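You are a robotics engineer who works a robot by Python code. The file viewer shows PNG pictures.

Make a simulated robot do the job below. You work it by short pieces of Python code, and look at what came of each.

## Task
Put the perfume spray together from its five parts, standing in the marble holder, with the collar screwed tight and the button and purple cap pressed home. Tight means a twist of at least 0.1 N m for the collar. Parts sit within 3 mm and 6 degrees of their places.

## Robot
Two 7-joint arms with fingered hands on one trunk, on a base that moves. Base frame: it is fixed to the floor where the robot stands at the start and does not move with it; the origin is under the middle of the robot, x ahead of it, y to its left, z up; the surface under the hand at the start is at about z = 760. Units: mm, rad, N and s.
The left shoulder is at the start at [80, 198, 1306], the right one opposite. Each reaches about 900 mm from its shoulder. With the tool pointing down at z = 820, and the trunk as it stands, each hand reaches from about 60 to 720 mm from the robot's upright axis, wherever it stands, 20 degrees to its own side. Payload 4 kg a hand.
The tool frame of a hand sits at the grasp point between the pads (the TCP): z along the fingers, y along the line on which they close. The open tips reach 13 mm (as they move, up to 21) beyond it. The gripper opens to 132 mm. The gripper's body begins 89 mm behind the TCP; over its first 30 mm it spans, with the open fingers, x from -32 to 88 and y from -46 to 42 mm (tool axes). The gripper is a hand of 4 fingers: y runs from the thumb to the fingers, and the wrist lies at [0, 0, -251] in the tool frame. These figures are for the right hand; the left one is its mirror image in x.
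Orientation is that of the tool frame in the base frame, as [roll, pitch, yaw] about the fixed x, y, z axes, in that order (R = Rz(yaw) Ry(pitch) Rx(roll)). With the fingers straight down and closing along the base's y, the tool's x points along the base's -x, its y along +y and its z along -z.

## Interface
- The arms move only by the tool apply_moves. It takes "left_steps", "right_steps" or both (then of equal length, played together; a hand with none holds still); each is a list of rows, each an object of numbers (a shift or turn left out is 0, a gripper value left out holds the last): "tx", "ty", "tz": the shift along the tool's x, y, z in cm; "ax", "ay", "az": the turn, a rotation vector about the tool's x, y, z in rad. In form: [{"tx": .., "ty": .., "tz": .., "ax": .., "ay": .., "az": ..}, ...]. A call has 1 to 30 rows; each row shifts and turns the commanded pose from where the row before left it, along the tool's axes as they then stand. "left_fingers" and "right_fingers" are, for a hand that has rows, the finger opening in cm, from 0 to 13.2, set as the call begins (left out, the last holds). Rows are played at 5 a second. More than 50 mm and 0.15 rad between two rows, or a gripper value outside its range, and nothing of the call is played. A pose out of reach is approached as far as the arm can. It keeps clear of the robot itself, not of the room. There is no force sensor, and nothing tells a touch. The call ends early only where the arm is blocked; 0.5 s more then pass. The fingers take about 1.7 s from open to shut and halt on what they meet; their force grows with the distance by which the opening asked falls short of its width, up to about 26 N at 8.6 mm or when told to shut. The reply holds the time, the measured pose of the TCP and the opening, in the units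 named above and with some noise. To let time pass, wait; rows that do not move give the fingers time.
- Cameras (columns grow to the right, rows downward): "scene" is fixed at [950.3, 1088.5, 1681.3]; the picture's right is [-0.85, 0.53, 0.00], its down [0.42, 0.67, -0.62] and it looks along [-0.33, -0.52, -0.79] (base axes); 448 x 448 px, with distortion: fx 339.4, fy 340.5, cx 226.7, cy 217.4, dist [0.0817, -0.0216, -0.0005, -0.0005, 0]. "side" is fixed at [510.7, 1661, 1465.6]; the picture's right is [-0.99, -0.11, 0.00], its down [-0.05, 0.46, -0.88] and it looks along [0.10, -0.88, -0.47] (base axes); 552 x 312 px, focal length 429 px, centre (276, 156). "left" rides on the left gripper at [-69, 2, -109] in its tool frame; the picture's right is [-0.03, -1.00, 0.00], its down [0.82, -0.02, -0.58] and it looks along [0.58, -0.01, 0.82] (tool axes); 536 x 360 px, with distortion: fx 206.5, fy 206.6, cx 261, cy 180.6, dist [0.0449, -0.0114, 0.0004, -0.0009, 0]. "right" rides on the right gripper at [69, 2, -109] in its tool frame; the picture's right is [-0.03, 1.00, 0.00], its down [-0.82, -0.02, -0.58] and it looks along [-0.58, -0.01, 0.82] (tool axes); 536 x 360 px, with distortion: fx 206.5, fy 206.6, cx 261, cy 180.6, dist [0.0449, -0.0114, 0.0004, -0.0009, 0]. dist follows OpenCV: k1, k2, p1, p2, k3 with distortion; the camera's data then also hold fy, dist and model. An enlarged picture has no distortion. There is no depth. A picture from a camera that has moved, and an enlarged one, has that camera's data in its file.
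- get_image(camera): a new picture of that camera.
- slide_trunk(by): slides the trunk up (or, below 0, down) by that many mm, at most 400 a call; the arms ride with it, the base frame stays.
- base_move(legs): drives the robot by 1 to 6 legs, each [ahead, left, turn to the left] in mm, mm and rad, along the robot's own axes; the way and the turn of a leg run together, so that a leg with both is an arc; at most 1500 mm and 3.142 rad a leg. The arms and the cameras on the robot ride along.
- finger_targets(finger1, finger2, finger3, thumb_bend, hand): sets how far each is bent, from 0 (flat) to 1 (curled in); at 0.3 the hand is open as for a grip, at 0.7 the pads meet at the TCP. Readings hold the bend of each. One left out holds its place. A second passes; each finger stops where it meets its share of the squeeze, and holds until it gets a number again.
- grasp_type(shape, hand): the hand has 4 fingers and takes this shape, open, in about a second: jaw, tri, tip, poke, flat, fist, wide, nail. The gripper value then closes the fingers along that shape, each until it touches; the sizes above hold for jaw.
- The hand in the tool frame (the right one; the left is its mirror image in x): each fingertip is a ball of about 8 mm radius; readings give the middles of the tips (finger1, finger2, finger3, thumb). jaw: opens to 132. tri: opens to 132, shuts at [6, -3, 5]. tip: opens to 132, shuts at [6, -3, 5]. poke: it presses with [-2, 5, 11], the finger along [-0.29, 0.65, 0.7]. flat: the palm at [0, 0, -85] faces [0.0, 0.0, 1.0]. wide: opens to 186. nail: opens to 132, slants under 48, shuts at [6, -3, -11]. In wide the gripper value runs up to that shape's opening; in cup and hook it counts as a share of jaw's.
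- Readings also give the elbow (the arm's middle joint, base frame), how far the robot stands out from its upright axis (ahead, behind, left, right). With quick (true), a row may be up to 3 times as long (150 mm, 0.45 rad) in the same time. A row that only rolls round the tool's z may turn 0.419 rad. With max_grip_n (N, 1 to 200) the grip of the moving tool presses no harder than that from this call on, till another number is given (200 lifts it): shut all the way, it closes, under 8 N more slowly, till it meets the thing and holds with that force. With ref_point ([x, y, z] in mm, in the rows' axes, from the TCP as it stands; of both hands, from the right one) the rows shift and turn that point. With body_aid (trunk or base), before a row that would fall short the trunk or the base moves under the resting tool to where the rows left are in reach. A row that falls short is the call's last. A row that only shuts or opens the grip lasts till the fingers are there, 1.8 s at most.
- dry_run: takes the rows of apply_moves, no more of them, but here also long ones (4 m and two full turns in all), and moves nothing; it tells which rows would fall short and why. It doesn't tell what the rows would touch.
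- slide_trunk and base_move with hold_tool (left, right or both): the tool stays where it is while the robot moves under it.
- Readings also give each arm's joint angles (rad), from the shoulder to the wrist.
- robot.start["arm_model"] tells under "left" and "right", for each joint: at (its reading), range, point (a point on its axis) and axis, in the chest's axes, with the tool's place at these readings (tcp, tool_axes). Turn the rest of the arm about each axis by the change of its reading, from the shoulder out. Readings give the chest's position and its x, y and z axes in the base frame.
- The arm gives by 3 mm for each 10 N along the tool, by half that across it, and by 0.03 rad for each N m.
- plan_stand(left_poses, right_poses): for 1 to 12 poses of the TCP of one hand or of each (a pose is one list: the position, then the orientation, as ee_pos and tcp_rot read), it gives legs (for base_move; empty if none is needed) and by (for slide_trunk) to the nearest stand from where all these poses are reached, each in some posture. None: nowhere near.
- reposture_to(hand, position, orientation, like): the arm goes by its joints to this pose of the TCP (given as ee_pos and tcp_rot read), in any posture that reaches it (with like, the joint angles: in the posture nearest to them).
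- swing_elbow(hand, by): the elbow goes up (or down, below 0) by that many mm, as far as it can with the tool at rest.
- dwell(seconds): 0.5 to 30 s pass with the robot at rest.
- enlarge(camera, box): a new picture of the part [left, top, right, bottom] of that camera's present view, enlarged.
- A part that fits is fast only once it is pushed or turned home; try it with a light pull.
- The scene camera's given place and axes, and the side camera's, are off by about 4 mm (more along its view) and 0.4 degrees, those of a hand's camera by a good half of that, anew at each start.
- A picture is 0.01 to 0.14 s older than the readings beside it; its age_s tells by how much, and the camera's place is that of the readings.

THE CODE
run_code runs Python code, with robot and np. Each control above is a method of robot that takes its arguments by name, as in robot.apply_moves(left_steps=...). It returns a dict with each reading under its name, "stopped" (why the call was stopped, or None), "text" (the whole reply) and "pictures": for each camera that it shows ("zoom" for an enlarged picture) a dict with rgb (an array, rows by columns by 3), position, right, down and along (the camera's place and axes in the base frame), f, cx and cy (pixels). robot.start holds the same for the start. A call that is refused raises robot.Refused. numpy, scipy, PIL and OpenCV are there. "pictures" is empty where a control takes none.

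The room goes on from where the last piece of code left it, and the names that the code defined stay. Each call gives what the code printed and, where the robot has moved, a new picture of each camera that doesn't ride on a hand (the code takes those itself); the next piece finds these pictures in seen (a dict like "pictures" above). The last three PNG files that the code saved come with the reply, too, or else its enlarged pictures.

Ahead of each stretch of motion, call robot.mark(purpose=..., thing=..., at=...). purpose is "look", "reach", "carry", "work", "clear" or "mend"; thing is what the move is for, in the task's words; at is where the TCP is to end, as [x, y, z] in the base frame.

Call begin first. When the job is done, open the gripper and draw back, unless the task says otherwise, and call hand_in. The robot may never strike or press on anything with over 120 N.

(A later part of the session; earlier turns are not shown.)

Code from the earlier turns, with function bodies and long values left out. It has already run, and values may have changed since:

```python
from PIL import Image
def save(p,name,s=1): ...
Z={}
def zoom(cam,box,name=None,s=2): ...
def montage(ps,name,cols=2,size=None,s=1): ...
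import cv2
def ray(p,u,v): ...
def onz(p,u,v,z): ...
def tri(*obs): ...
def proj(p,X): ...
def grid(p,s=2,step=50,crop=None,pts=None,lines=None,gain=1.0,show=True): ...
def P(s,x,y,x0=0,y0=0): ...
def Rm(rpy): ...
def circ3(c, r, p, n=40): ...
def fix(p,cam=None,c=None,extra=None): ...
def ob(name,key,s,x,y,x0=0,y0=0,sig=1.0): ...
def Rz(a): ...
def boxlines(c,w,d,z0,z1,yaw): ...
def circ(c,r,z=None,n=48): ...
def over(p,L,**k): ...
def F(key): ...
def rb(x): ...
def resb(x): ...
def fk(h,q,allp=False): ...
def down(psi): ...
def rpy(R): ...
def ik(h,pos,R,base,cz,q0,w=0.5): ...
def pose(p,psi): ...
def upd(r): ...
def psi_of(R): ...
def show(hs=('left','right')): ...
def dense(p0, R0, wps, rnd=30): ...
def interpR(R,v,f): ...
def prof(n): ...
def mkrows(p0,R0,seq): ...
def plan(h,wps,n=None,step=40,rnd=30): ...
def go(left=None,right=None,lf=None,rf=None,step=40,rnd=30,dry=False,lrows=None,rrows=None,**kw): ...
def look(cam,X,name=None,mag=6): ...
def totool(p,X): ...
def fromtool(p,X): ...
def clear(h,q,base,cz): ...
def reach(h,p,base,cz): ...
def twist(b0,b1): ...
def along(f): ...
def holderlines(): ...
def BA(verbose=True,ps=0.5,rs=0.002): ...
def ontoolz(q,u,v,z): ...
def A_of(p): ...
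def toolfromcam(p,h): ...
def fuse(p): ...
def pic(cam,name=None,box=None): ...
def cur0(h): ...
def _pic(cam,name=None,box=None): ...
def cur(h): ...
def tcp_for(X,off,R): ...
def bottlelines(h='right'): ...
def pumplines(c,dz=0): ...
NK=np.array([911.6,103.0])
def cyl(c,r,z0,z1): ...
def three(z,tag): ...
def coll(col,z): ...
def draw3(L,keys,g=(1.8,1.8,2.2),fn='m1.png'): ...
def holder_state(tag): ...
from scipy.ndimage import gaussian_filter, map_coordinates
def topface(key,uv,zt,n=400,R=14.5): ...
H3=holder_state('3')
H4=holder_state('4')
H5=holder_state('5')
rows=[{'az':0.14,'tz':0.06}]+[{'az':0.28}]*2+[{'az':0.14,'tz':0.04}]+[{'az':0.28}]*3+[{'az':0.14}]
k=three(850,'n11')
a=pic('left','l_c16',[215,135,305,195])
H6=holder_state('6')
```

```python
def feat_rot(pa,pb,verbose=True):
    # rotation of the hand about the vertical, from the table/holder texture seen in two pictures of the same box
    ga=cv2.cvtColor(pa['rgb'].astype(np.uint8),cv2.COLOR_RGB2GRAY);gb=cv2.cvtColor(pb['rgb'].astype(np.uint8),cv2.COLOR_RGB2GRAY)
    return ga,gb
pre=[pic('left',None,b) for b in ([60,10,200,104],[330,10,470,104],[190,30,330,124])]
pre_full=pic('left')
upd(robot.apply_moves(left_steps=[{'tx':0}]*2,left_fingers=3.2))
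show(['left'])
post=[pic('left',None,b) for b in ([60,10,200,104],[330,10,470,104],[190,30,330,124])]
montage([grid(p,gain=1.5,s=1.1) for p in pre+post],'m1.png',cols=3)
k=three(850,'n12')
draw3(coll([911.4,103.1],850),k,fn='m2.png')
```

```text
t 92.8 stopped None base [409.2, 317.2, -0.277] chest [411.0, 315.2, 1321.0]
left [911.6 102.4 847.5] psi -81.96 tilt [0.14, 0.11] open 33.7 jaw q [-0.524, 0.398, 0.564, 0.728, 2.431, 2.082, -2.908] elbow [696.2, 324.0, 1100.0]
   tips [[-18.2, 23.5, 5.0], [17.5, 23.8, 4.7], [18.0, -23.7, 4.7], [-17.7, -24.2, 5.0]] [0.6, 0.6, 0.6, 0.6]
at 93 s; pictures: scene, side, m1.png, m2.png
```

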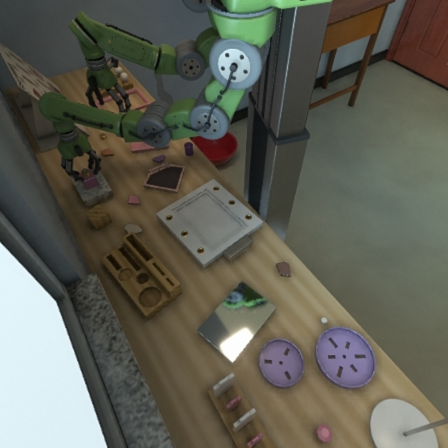

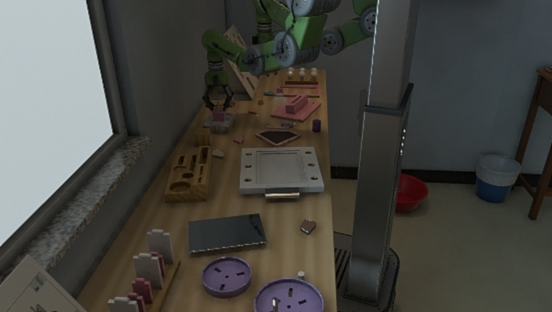

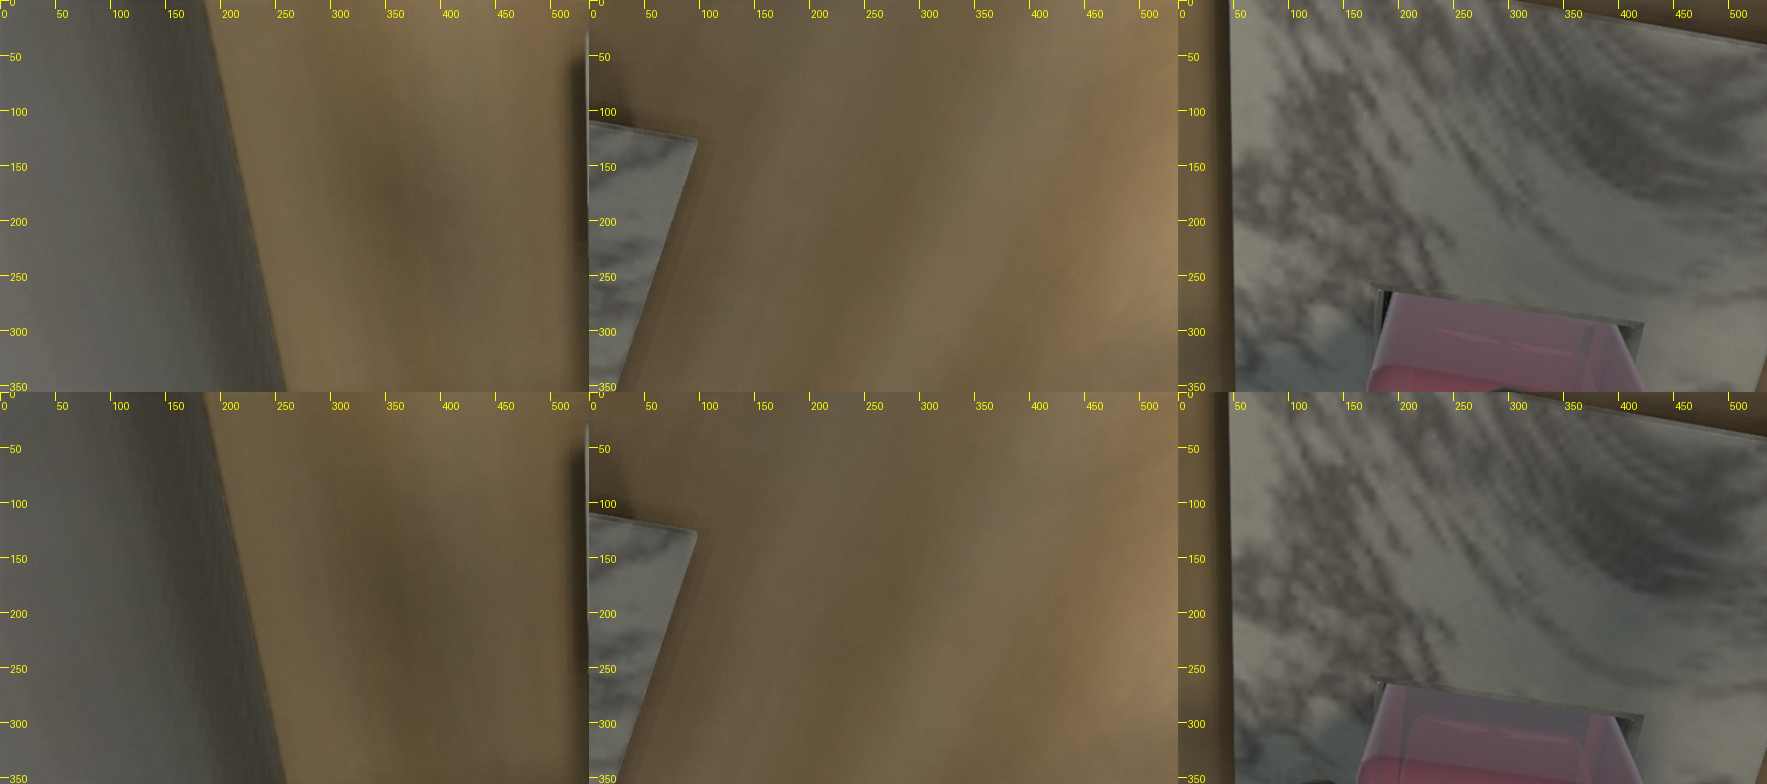

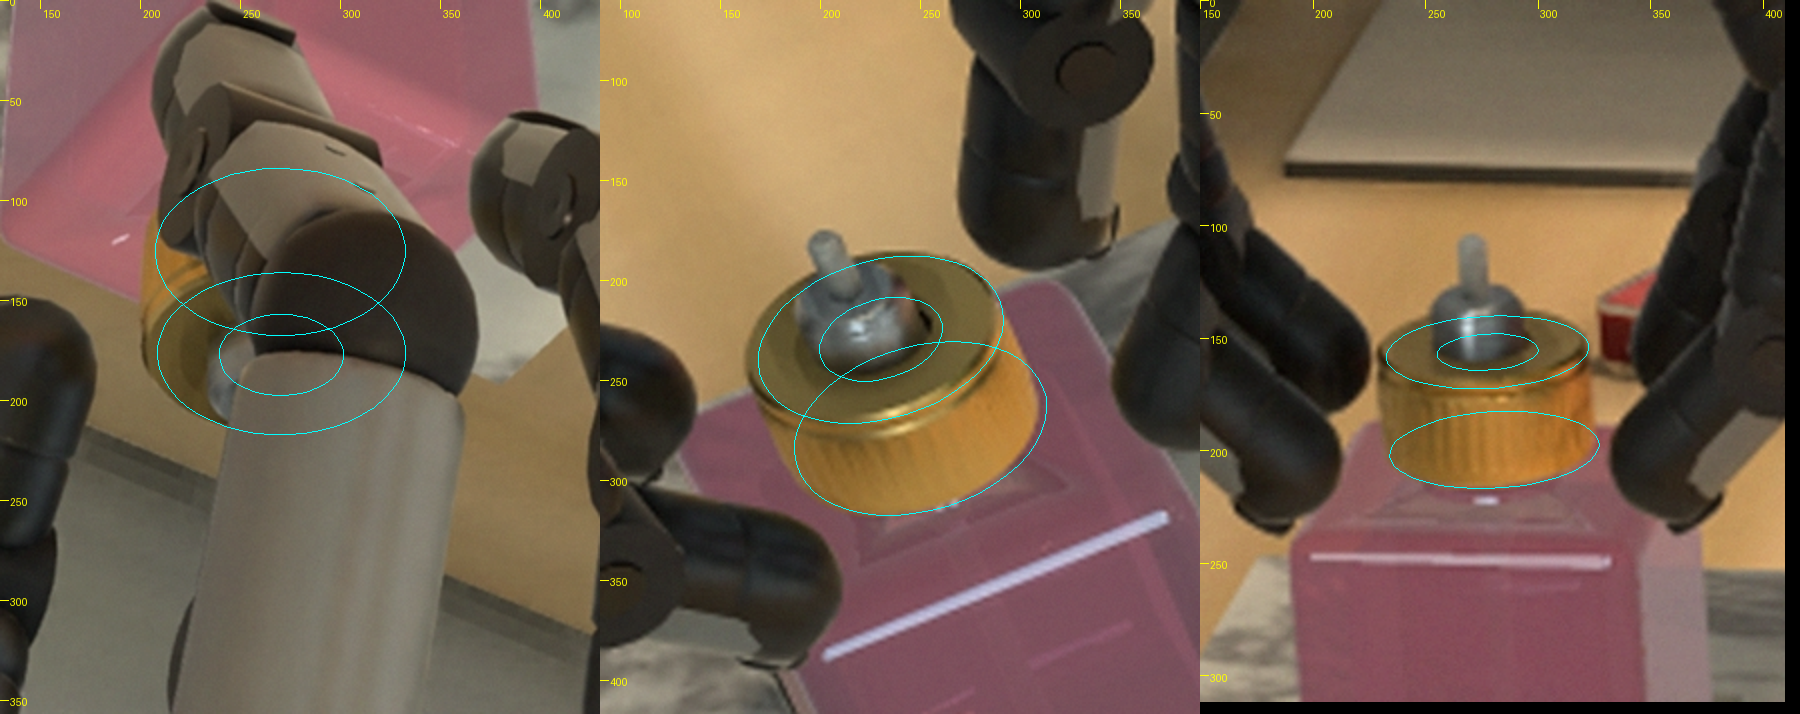

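```python
rows=[{'tz':-0.3,'az':-0.14}]+[{'az':-0.3}]+[{'az':-0.41}]*12+[{'az':-0.2}]
upd(robot.apply_moves(left_steps=rows))
a=pic('left','l_c17',[215,135,305,195]);q=fix(a)
show(['left'])
over(a,coll([911.9,102.8],850),gain=1.5).save('m2.png')
k=three(850,'n13')
draw3(coll([911.9,102.8],850),k,fn='m1.png')
```

```text
t 96.4 stopped None base [409.2, 317.2, -0.277] chest [411.1, 315.1, 1321.0]
left [911.2 102.6 850.9] psi -123.42 tilt [0.16, -0.03] open 33.1 jaw q [-0.524, 0.579, 0.093, 1.122, 2.335, 2.243, 2.555] elbow [696.2, 325.3, 1071.0]
   tips [[-18.2, 23.5, 5.0], [17.5, 23.8, 4.7], [18.0, -23.7, 4.7], [-17.7, -24.2, 5.0]] [0.6, 0.6, 0.6, 0.6]
at 96 s; pictures: scene, side, m2.png, m1.png
```

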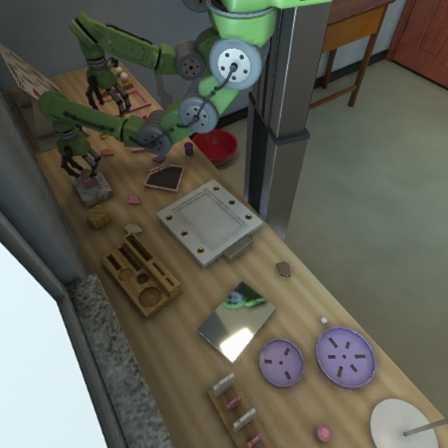

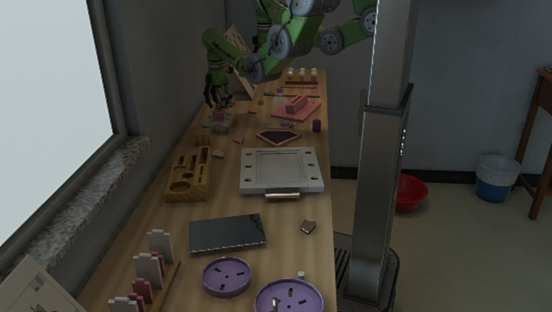

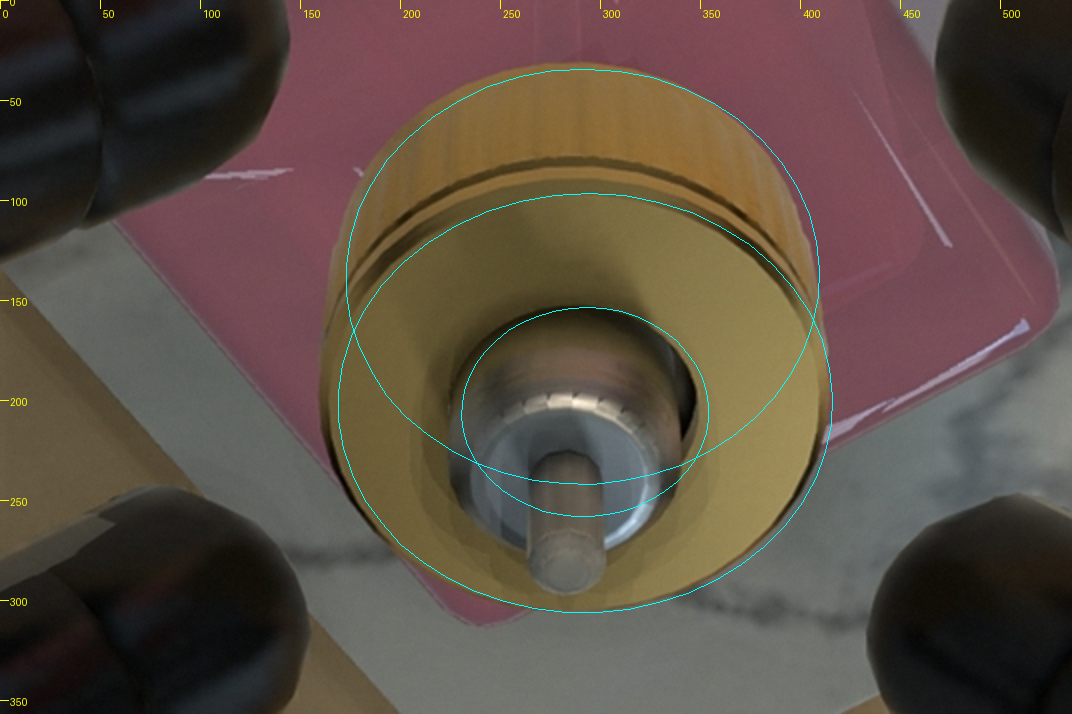

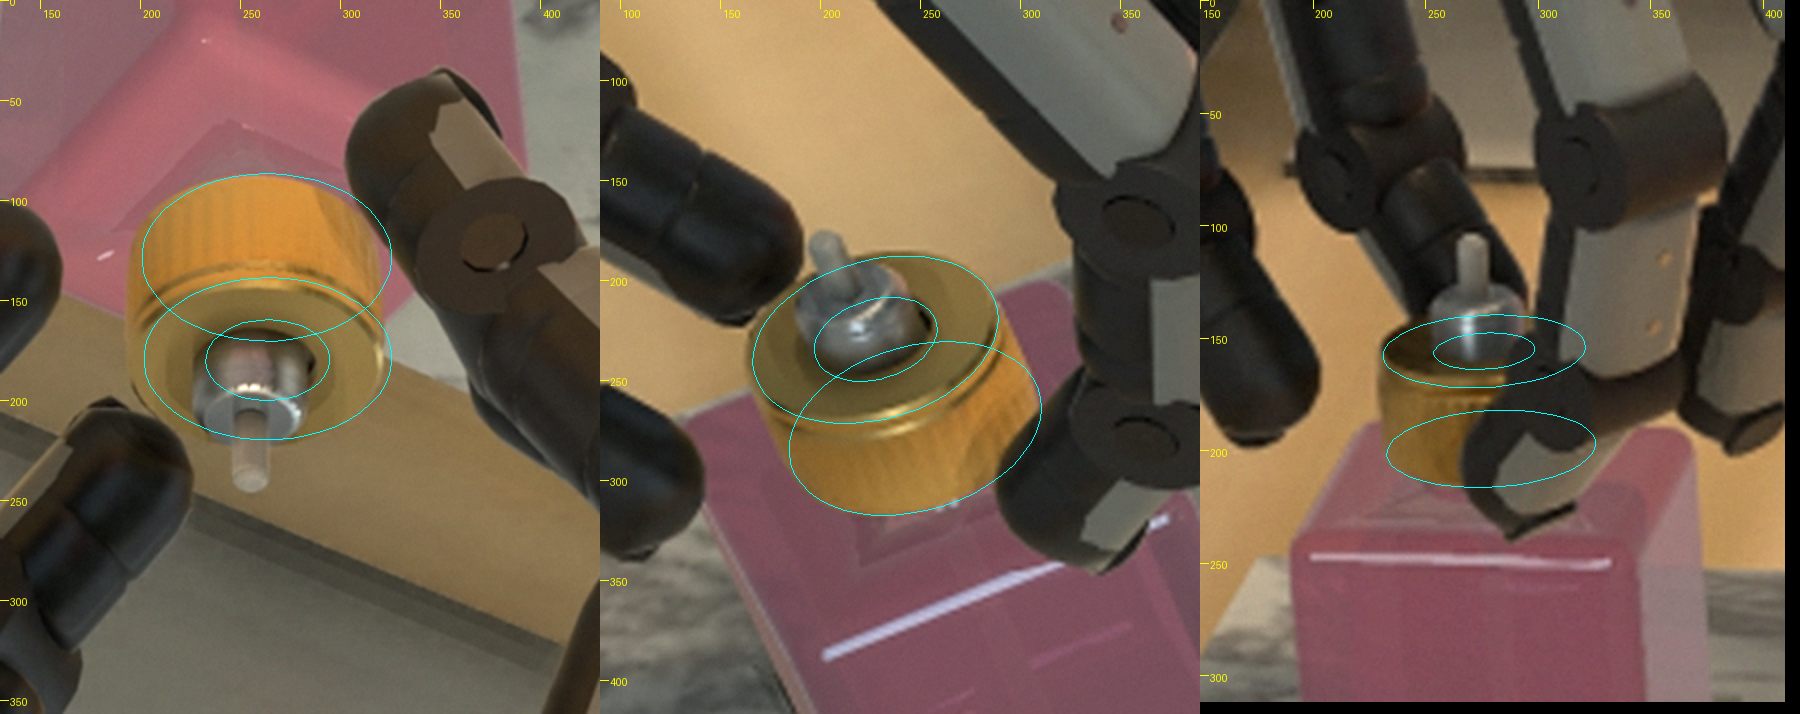

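```python
rows=[{'tx':-0.03,'ty':0.03,'tz':0.26}]+[{'tx':0}]*3+[{'az':0.14}]+[{'az':0.28}]*3+[{'az':0.14,'tz':0.05}]+[{'az':0.28}]*3+[{'az':0.14}]
upd(robot.apply_moves(left_steps=rows,left_fingers=0,max_grip_n=12))
def status(tag):
    global Hprev
    show(['left'])
    k=three(850,'n'+tag)
    draw3(coll([911.4,103.1],850),k,fn='m1.png')
    a=pic('left','l_s'+tag,[215,135,305,195])
    grid(a,gain=1.5).save('m2.png')
    H=holder_state(tag);montage([over(Hprev,holderlines()[7:9],gain=1.5,s=1.8),over(H,holderlines()[7:9],gain=1.5,s=1.8)],'m3.png');Hprev=H
Hprev=H6
status('14')
```

```text
t 99.4 stopped None base [409.2, 317.2, -0.277] chest [411.2, 315.1, 1321.0]
left [912.4 102.1 846.8] psi 115.82 tilt [-0.24, 0.11] open 0.0 jaw q [-0.522, 0.517, 0.253, 0.988, 2.372, 2.192, 0.478] elbow [697.8, 322.7, 1076.8]
   tips [[-17.7, 4.4, 4.7], [17.4, 5.5, 5.1], [17.9, -4.9, 5.2], [-19.5, -2.0, 4.2]] [0.71, 0.71, 0.71, 0.7]
at 101 s; pictures: scene, side, m1.png, m2.png, m3.png
```

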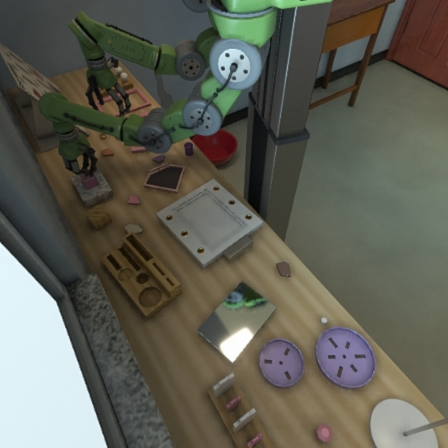

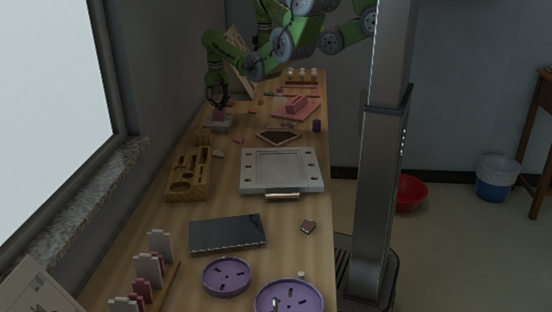

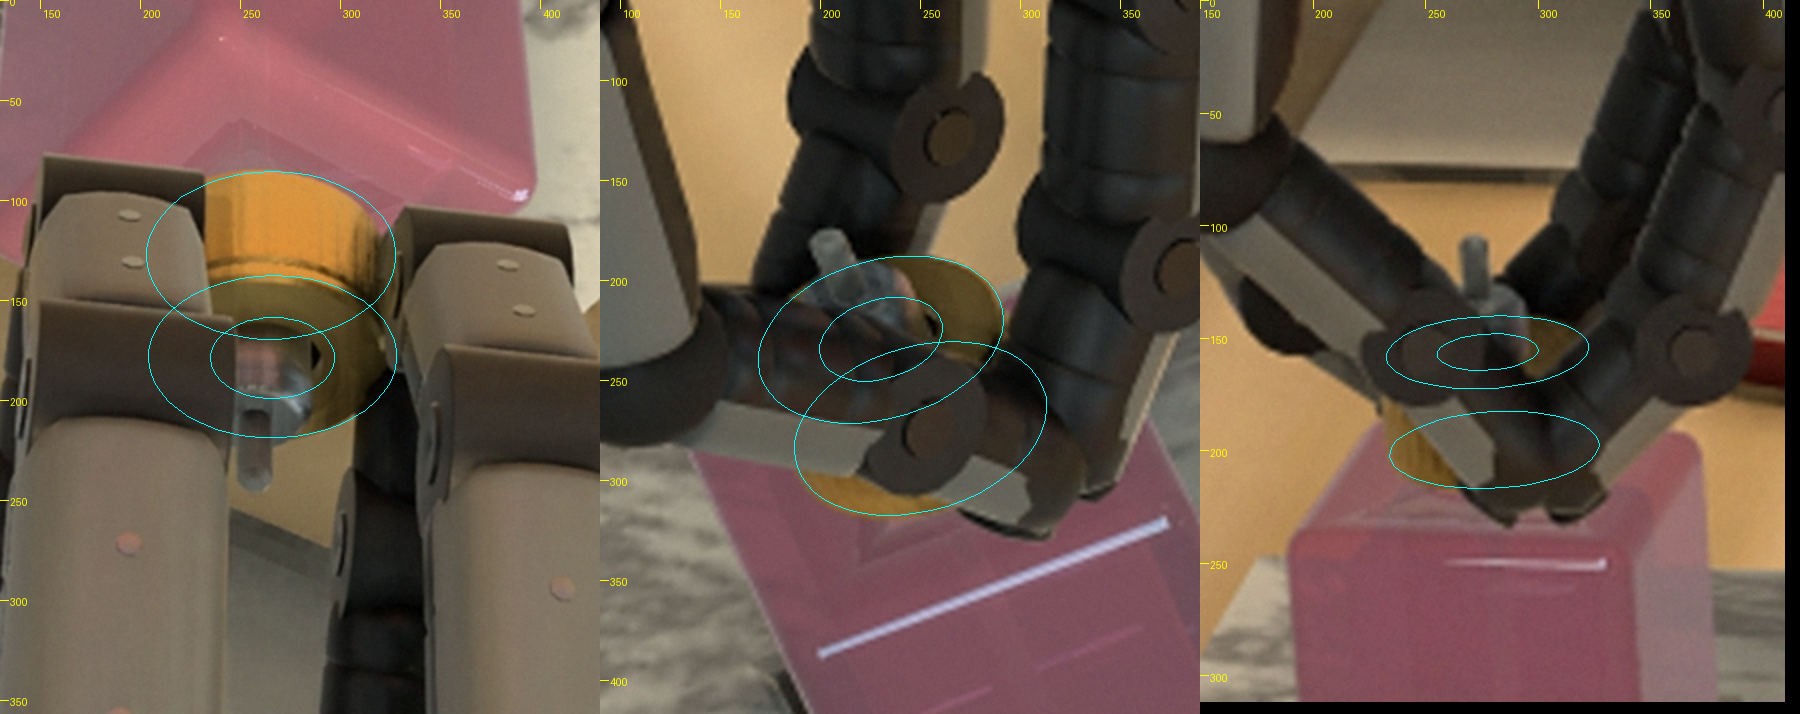

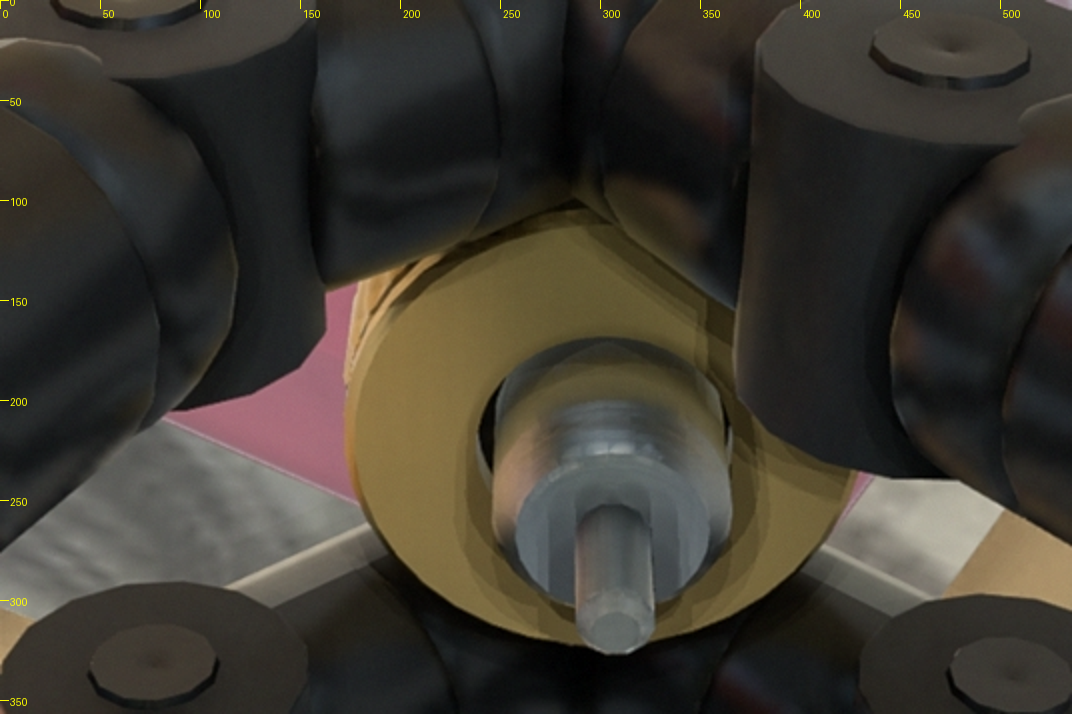

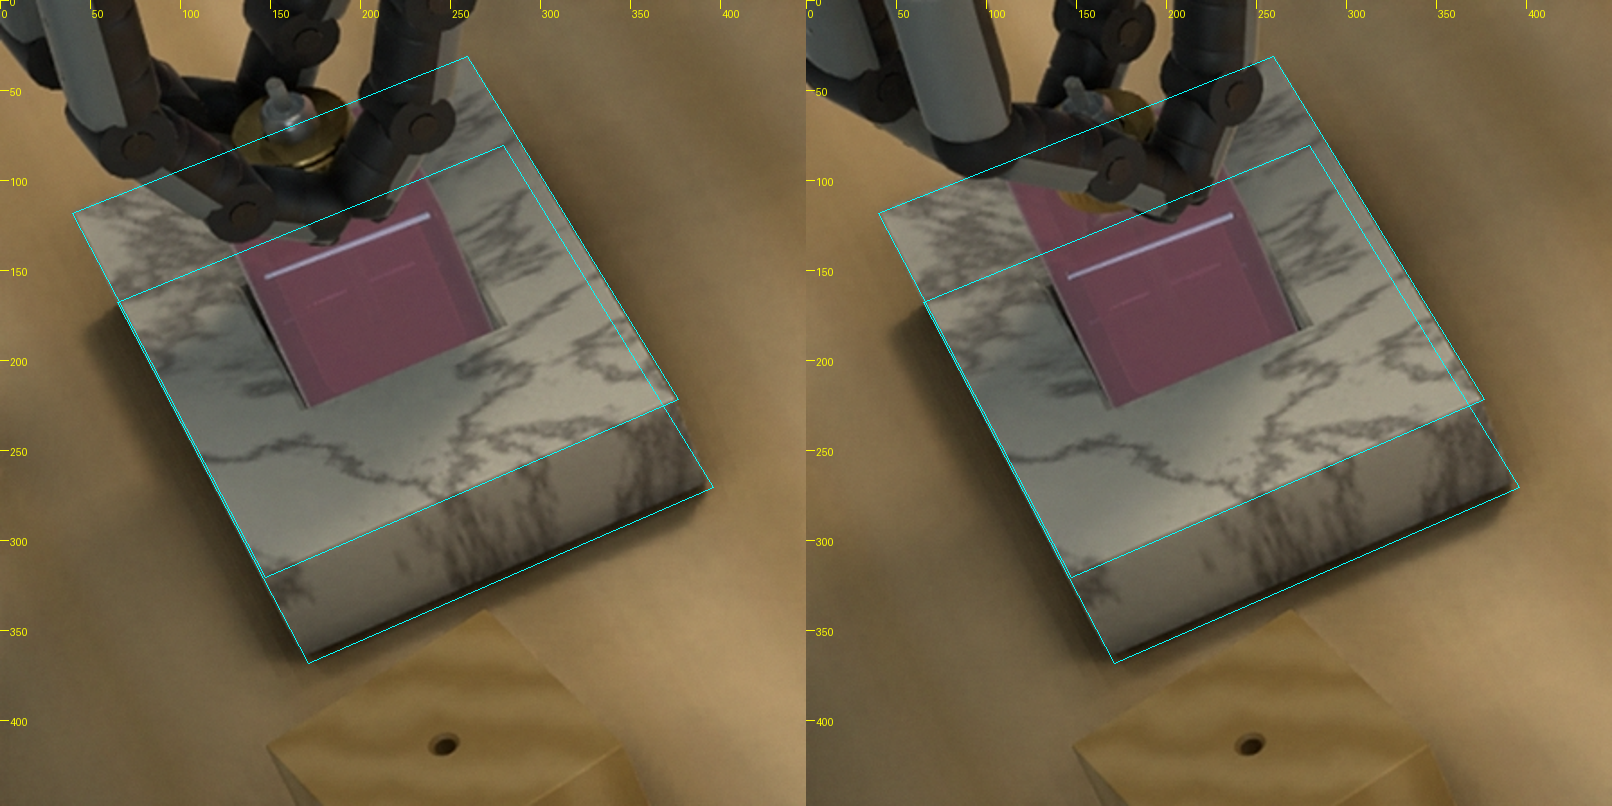

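```python
def ribs(cam,key=None,z=(839,846),c=(912,102.7),mag=8,box=None):
    p=look(cam,[*NK,845],key,mag=mag) if box is None else pic(cam,key,box)
    q=fix(p);o=np.array(q['position']);a0=np.arctan2(o[1]-c[1],o[0]-c[0])
    th=a0+np.radians(np.linspace(-60,60,481));zs=np.linspace(*z,30)
    T,Zs=np.meshgrid(th,zs);Pp=np.stack([c[0]+13.5*np.cos(T),c[1]+13.5*np.sin(T),Zs],-1).reshape(-1,3)
    U=proj(q,Pp);g=p['rgb'].astype(float)[...,:2].mean(2)
    return map_coordinates(g,[U[:,1],U[:,0]],order=1).reshape(30,-1),np.degrees(th-a0),p
u,v=proj(fix(pic('right')),[*NK,845]);RBOX=[int(u-22),int(v-15),int(u+23),int(v+15)];print(RBOX)
I,th,p=ribs('right','r_rib0',box=RBOX)
grid(p,gain=1.4).save('m1.png')
J=I-gaussian_filter(I,(0,14));Image.fromarray(np.clip(128+J*18,0,255).astype(np.uint8)).resize((1443,240)).save('m2.png')
s=J.mean(0)[140:340];f=np.abs(np.fft.rfft(s*np.hanning(len(s)),4096));fr=np.fft.rfftfreq(4096,0.25)
print('period',1/fr[np.argmax(f*(fr>0.07))],'N',360*fr[np.argmax(f*(fr>0.07))])
I2,th2,p2=ribs('left',None,box=[215,135,305,195])
q=fix(Z['l_c17']);g=Z['l_c17']['rgb'].astype(float)[...,:2].mean(2);o=q['position'];a0=np.arctan2(o[1]-102.7,o[0]-912.3)
T,Zs=np.meshgrid(a0+np.radians(np.linspace(-60,60,481)),np.linspace(839,845,30));U=proj(q,np.stack([912.3+13.5*np.cos(T),102.7+13.5*np.sin(T),Zs],-1).reshape(-1,3))
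I3=map_coordinates(g,[U[:,1],U[:,0]],order=1).reshape(30,-1);J3=I3-gaussian_filter(I3,(0,14));s=J3.mean(0)[60:420];f=np.abs(np.fft.rfft(s*np.hanning(len(s)),4096));print('N left',360*fr[np.argmax(f*(fr>0.07))])
Image.fromarray(np.clip(128+J3*30,0,255).astype(np.uint8)).resize((1443,240)).save('m3.png')
```

```text
[243, 223, 288, 253]
period 11.010752688172044 N 32.6953125
N left 35.859375
at 105 s; pictures: m1.png, m2.png, m3.png
```

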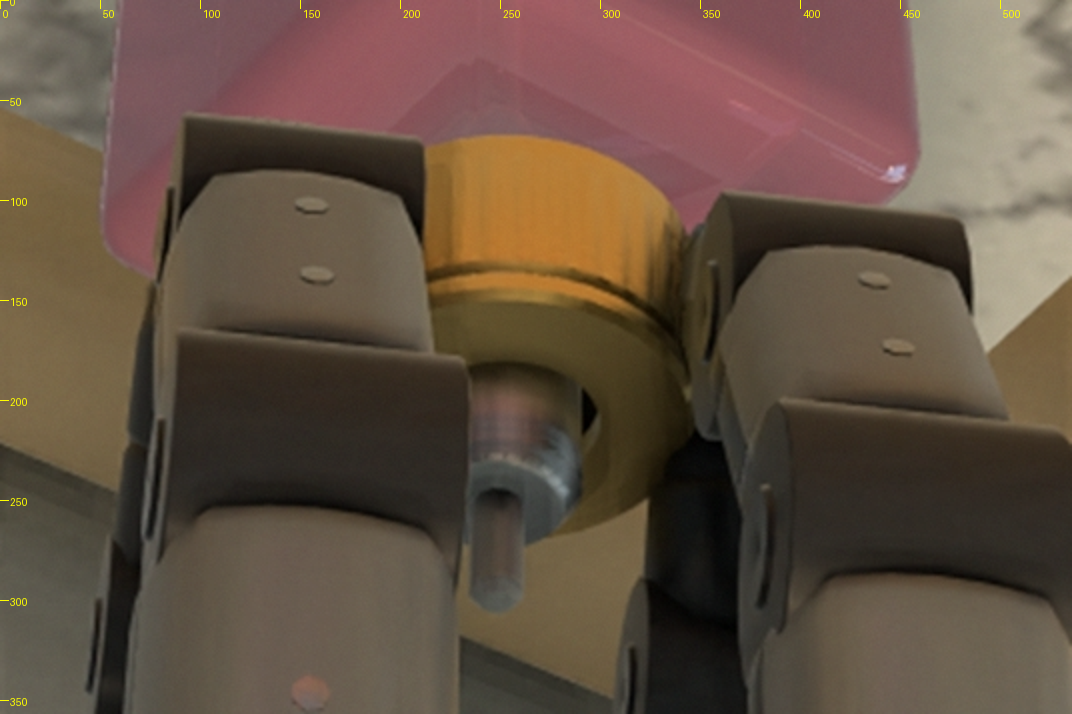

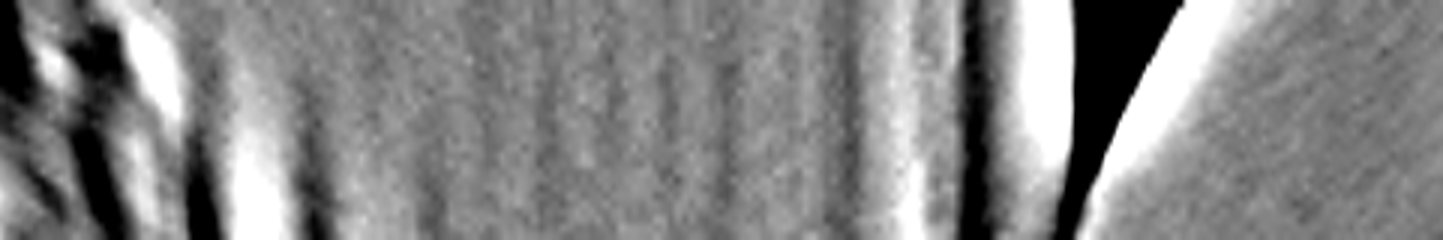

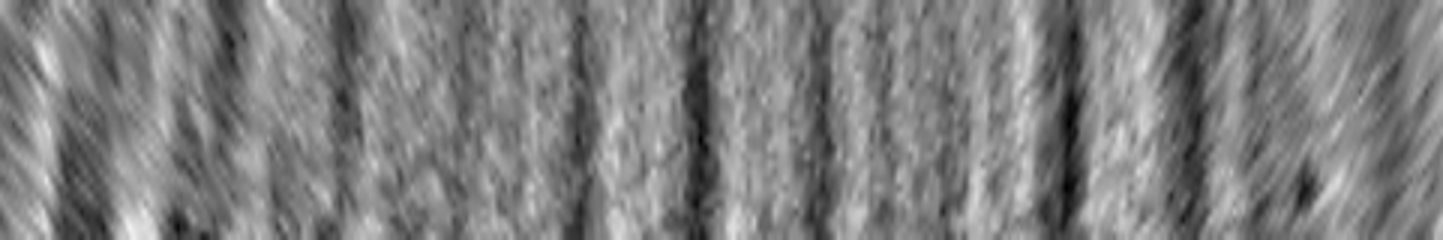

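```python
rows=[{'az':0.12,'tz':0.02}]+[{'az':0.24}]*6+[{'az':0.1}]
r=upd(robot.apply_moves(left_steps=rows))
status('15')
```

```text
t 109.6 stopped None base [409.3, 317.2, -0.277] chest [411.1, 315.3, 1321.1]
left [912.  101.9 847.6] psi 20.84 tilt [0.14, 0.17] open 0.0 jaw q [-0.524, 0.449, 0.415, 0.864, 2.396, 2.142, -1.147] elbow [696.2, 323.7, 1088.8]
   tips [[-17.7, 4.4, 4.7], [17.4, 5.5, 5.1], [17.9, -6.4, 5.5], [-19.0, -2.5, 5.9]] [0.72, 0.71, 0.71, 0.7]
at 112 s; pictures: scene, side, m1.png, m2.png, m3.png
```

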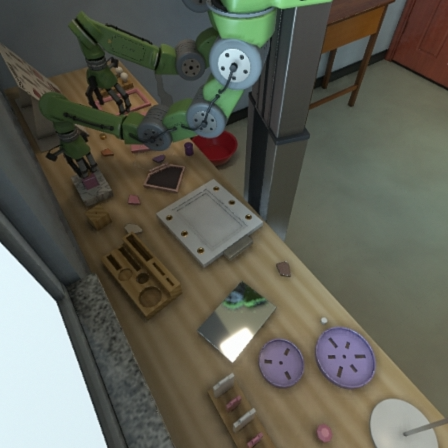

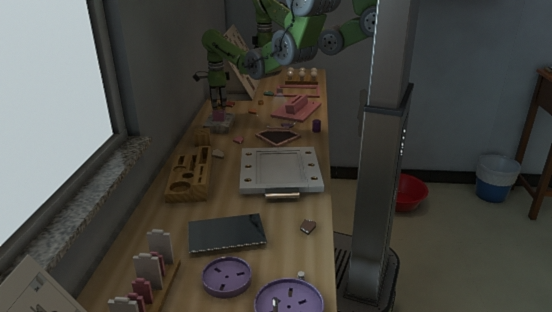

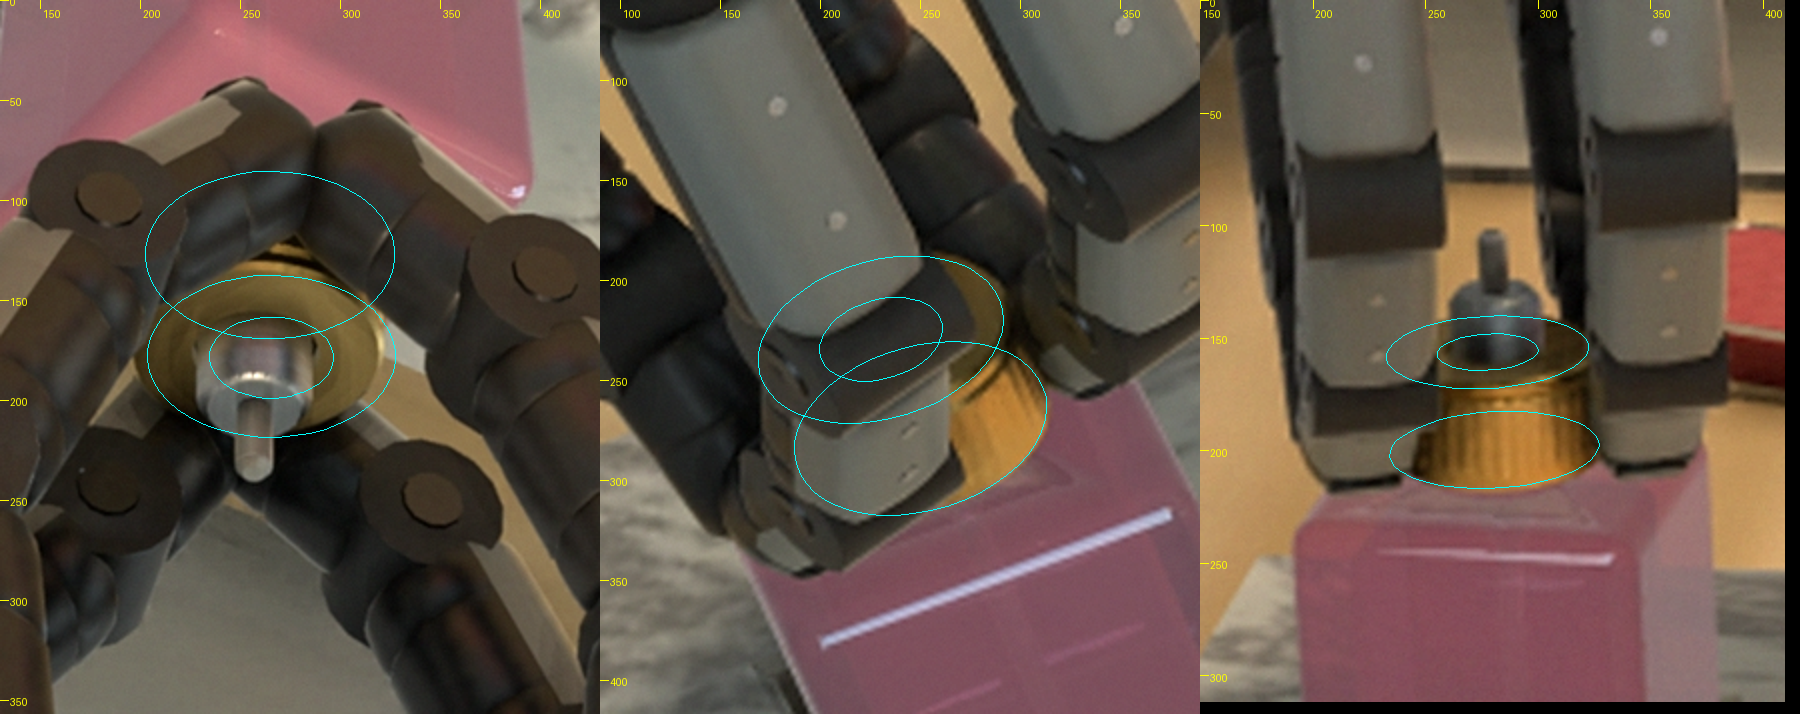

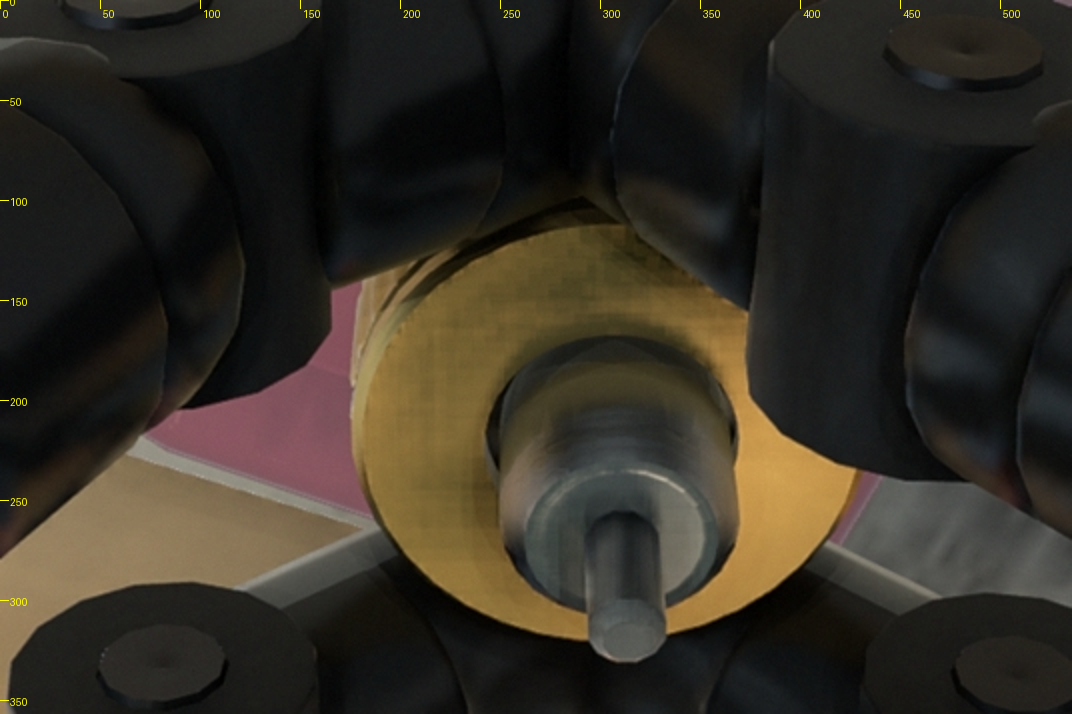

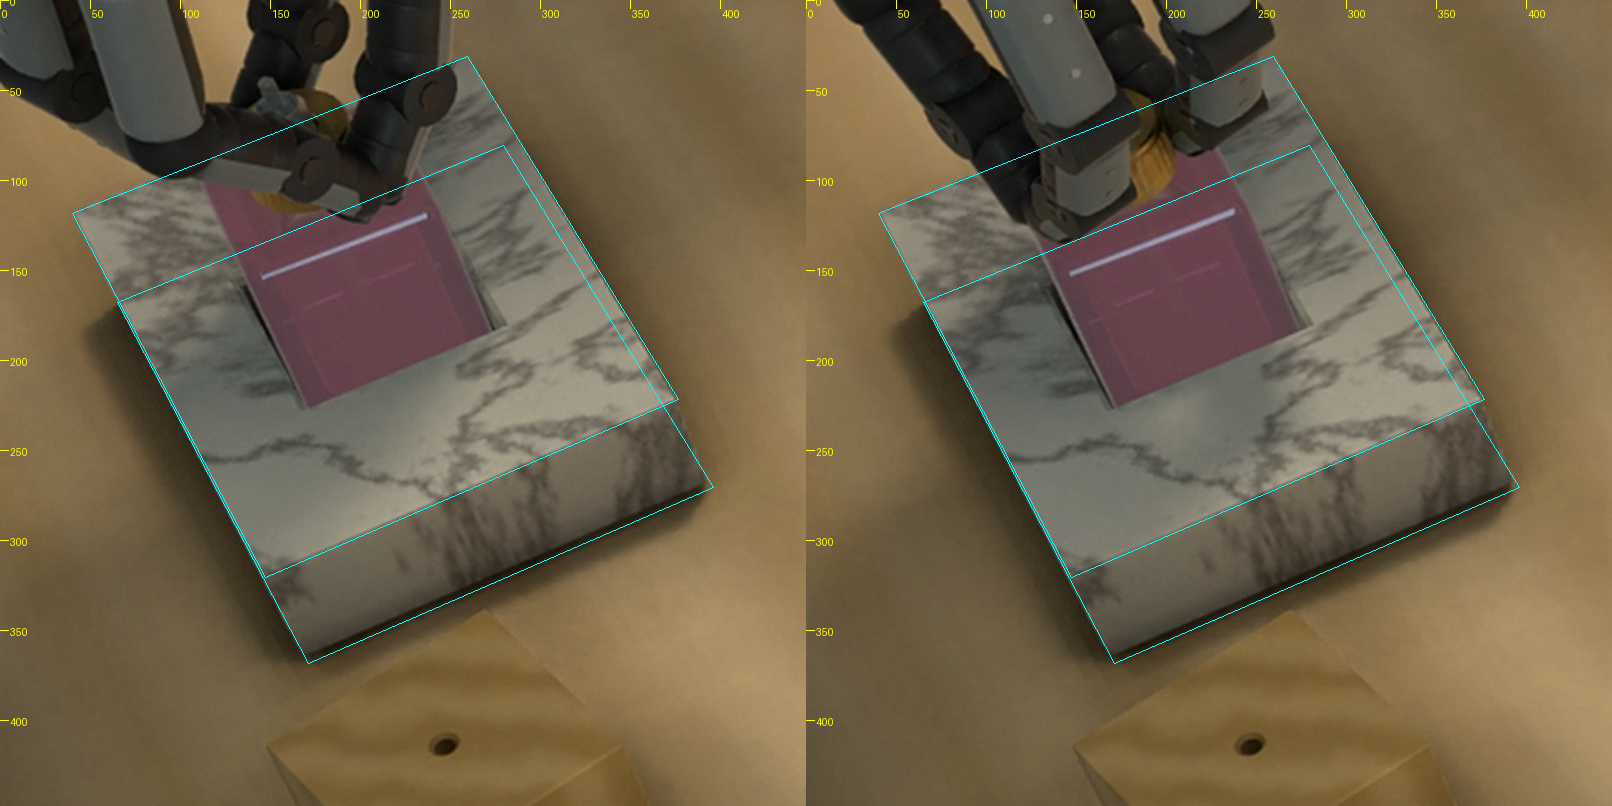

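```python
SBOX=[int(x) for x in np.r_[proj(fix(pic('side')),[*NK,843])-[14,8],proj(fix(pic('side')),[*NK,843])+[14,8]]];print(SBOX)
CBOX=[int(x) for x in np.r_[proj(fix(pic('scene')),[*NK,843])-[9,9],proj(fix(pic('scene')),[*NK,843])+[9,9]]]
def ribpics(): 
    out=[]
    for cam,b in(('side',SBOX),('scene',CBOX),('left',[232,145,312,199])):
        ps=[pic(cam,None,b) for i in range(3)];p=ps[0];p['rgb']=np.mean([x['rgb'] for x in ps],0);out.append(p)
    return out
def cmp(A,B,fn='m1.png'):
    montage([grid(p,gain=g,s=1.1) for p,g in zip(A+B,[2,1.8,1.6]*2)],fn,cols=3)
RA=ribpics()
upd(robot.apply_moves(left_steps=[{'az':0.15,'tz':0.08},{'az':0.17},{'az':0.17},{'az':0.121}]))
show(['left'])
RB=ribpics();cmp(RA,RB)
H=holder_state('16');montage([over(Hprev,holderlines()[7:9],gain=1.5,s=1.8),over(H,holderlines()[7:9],gain=1.5,s=1.8)],'m3.png');Hprev=H
```

```text
[204, 99, 232, 115]
t 116.2 stopped None base [409.3, 317.2, -0.277] chest [410.9, 316.2, 1317.5]
left [910.1 102.4 846.9] psi -14.11 tilt [-0.17, 0.27] open 0.0 jaw q [-0.524, 0.433, 0.468, 0.824, 2.398, 2.142, -1.756] elbow [695.9, 323.7, 1086.2]
   tips [[-17.7, 4.4, 4.7], [18.2, 6.7, 6.0], [18.4, -4.7, 6.4], [-19.2, -2.3, 3.8]] [0.71, 0.71, 0.71, 0.7]
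at 118 s; pictures: scene, side, m1.png, m3.png
```

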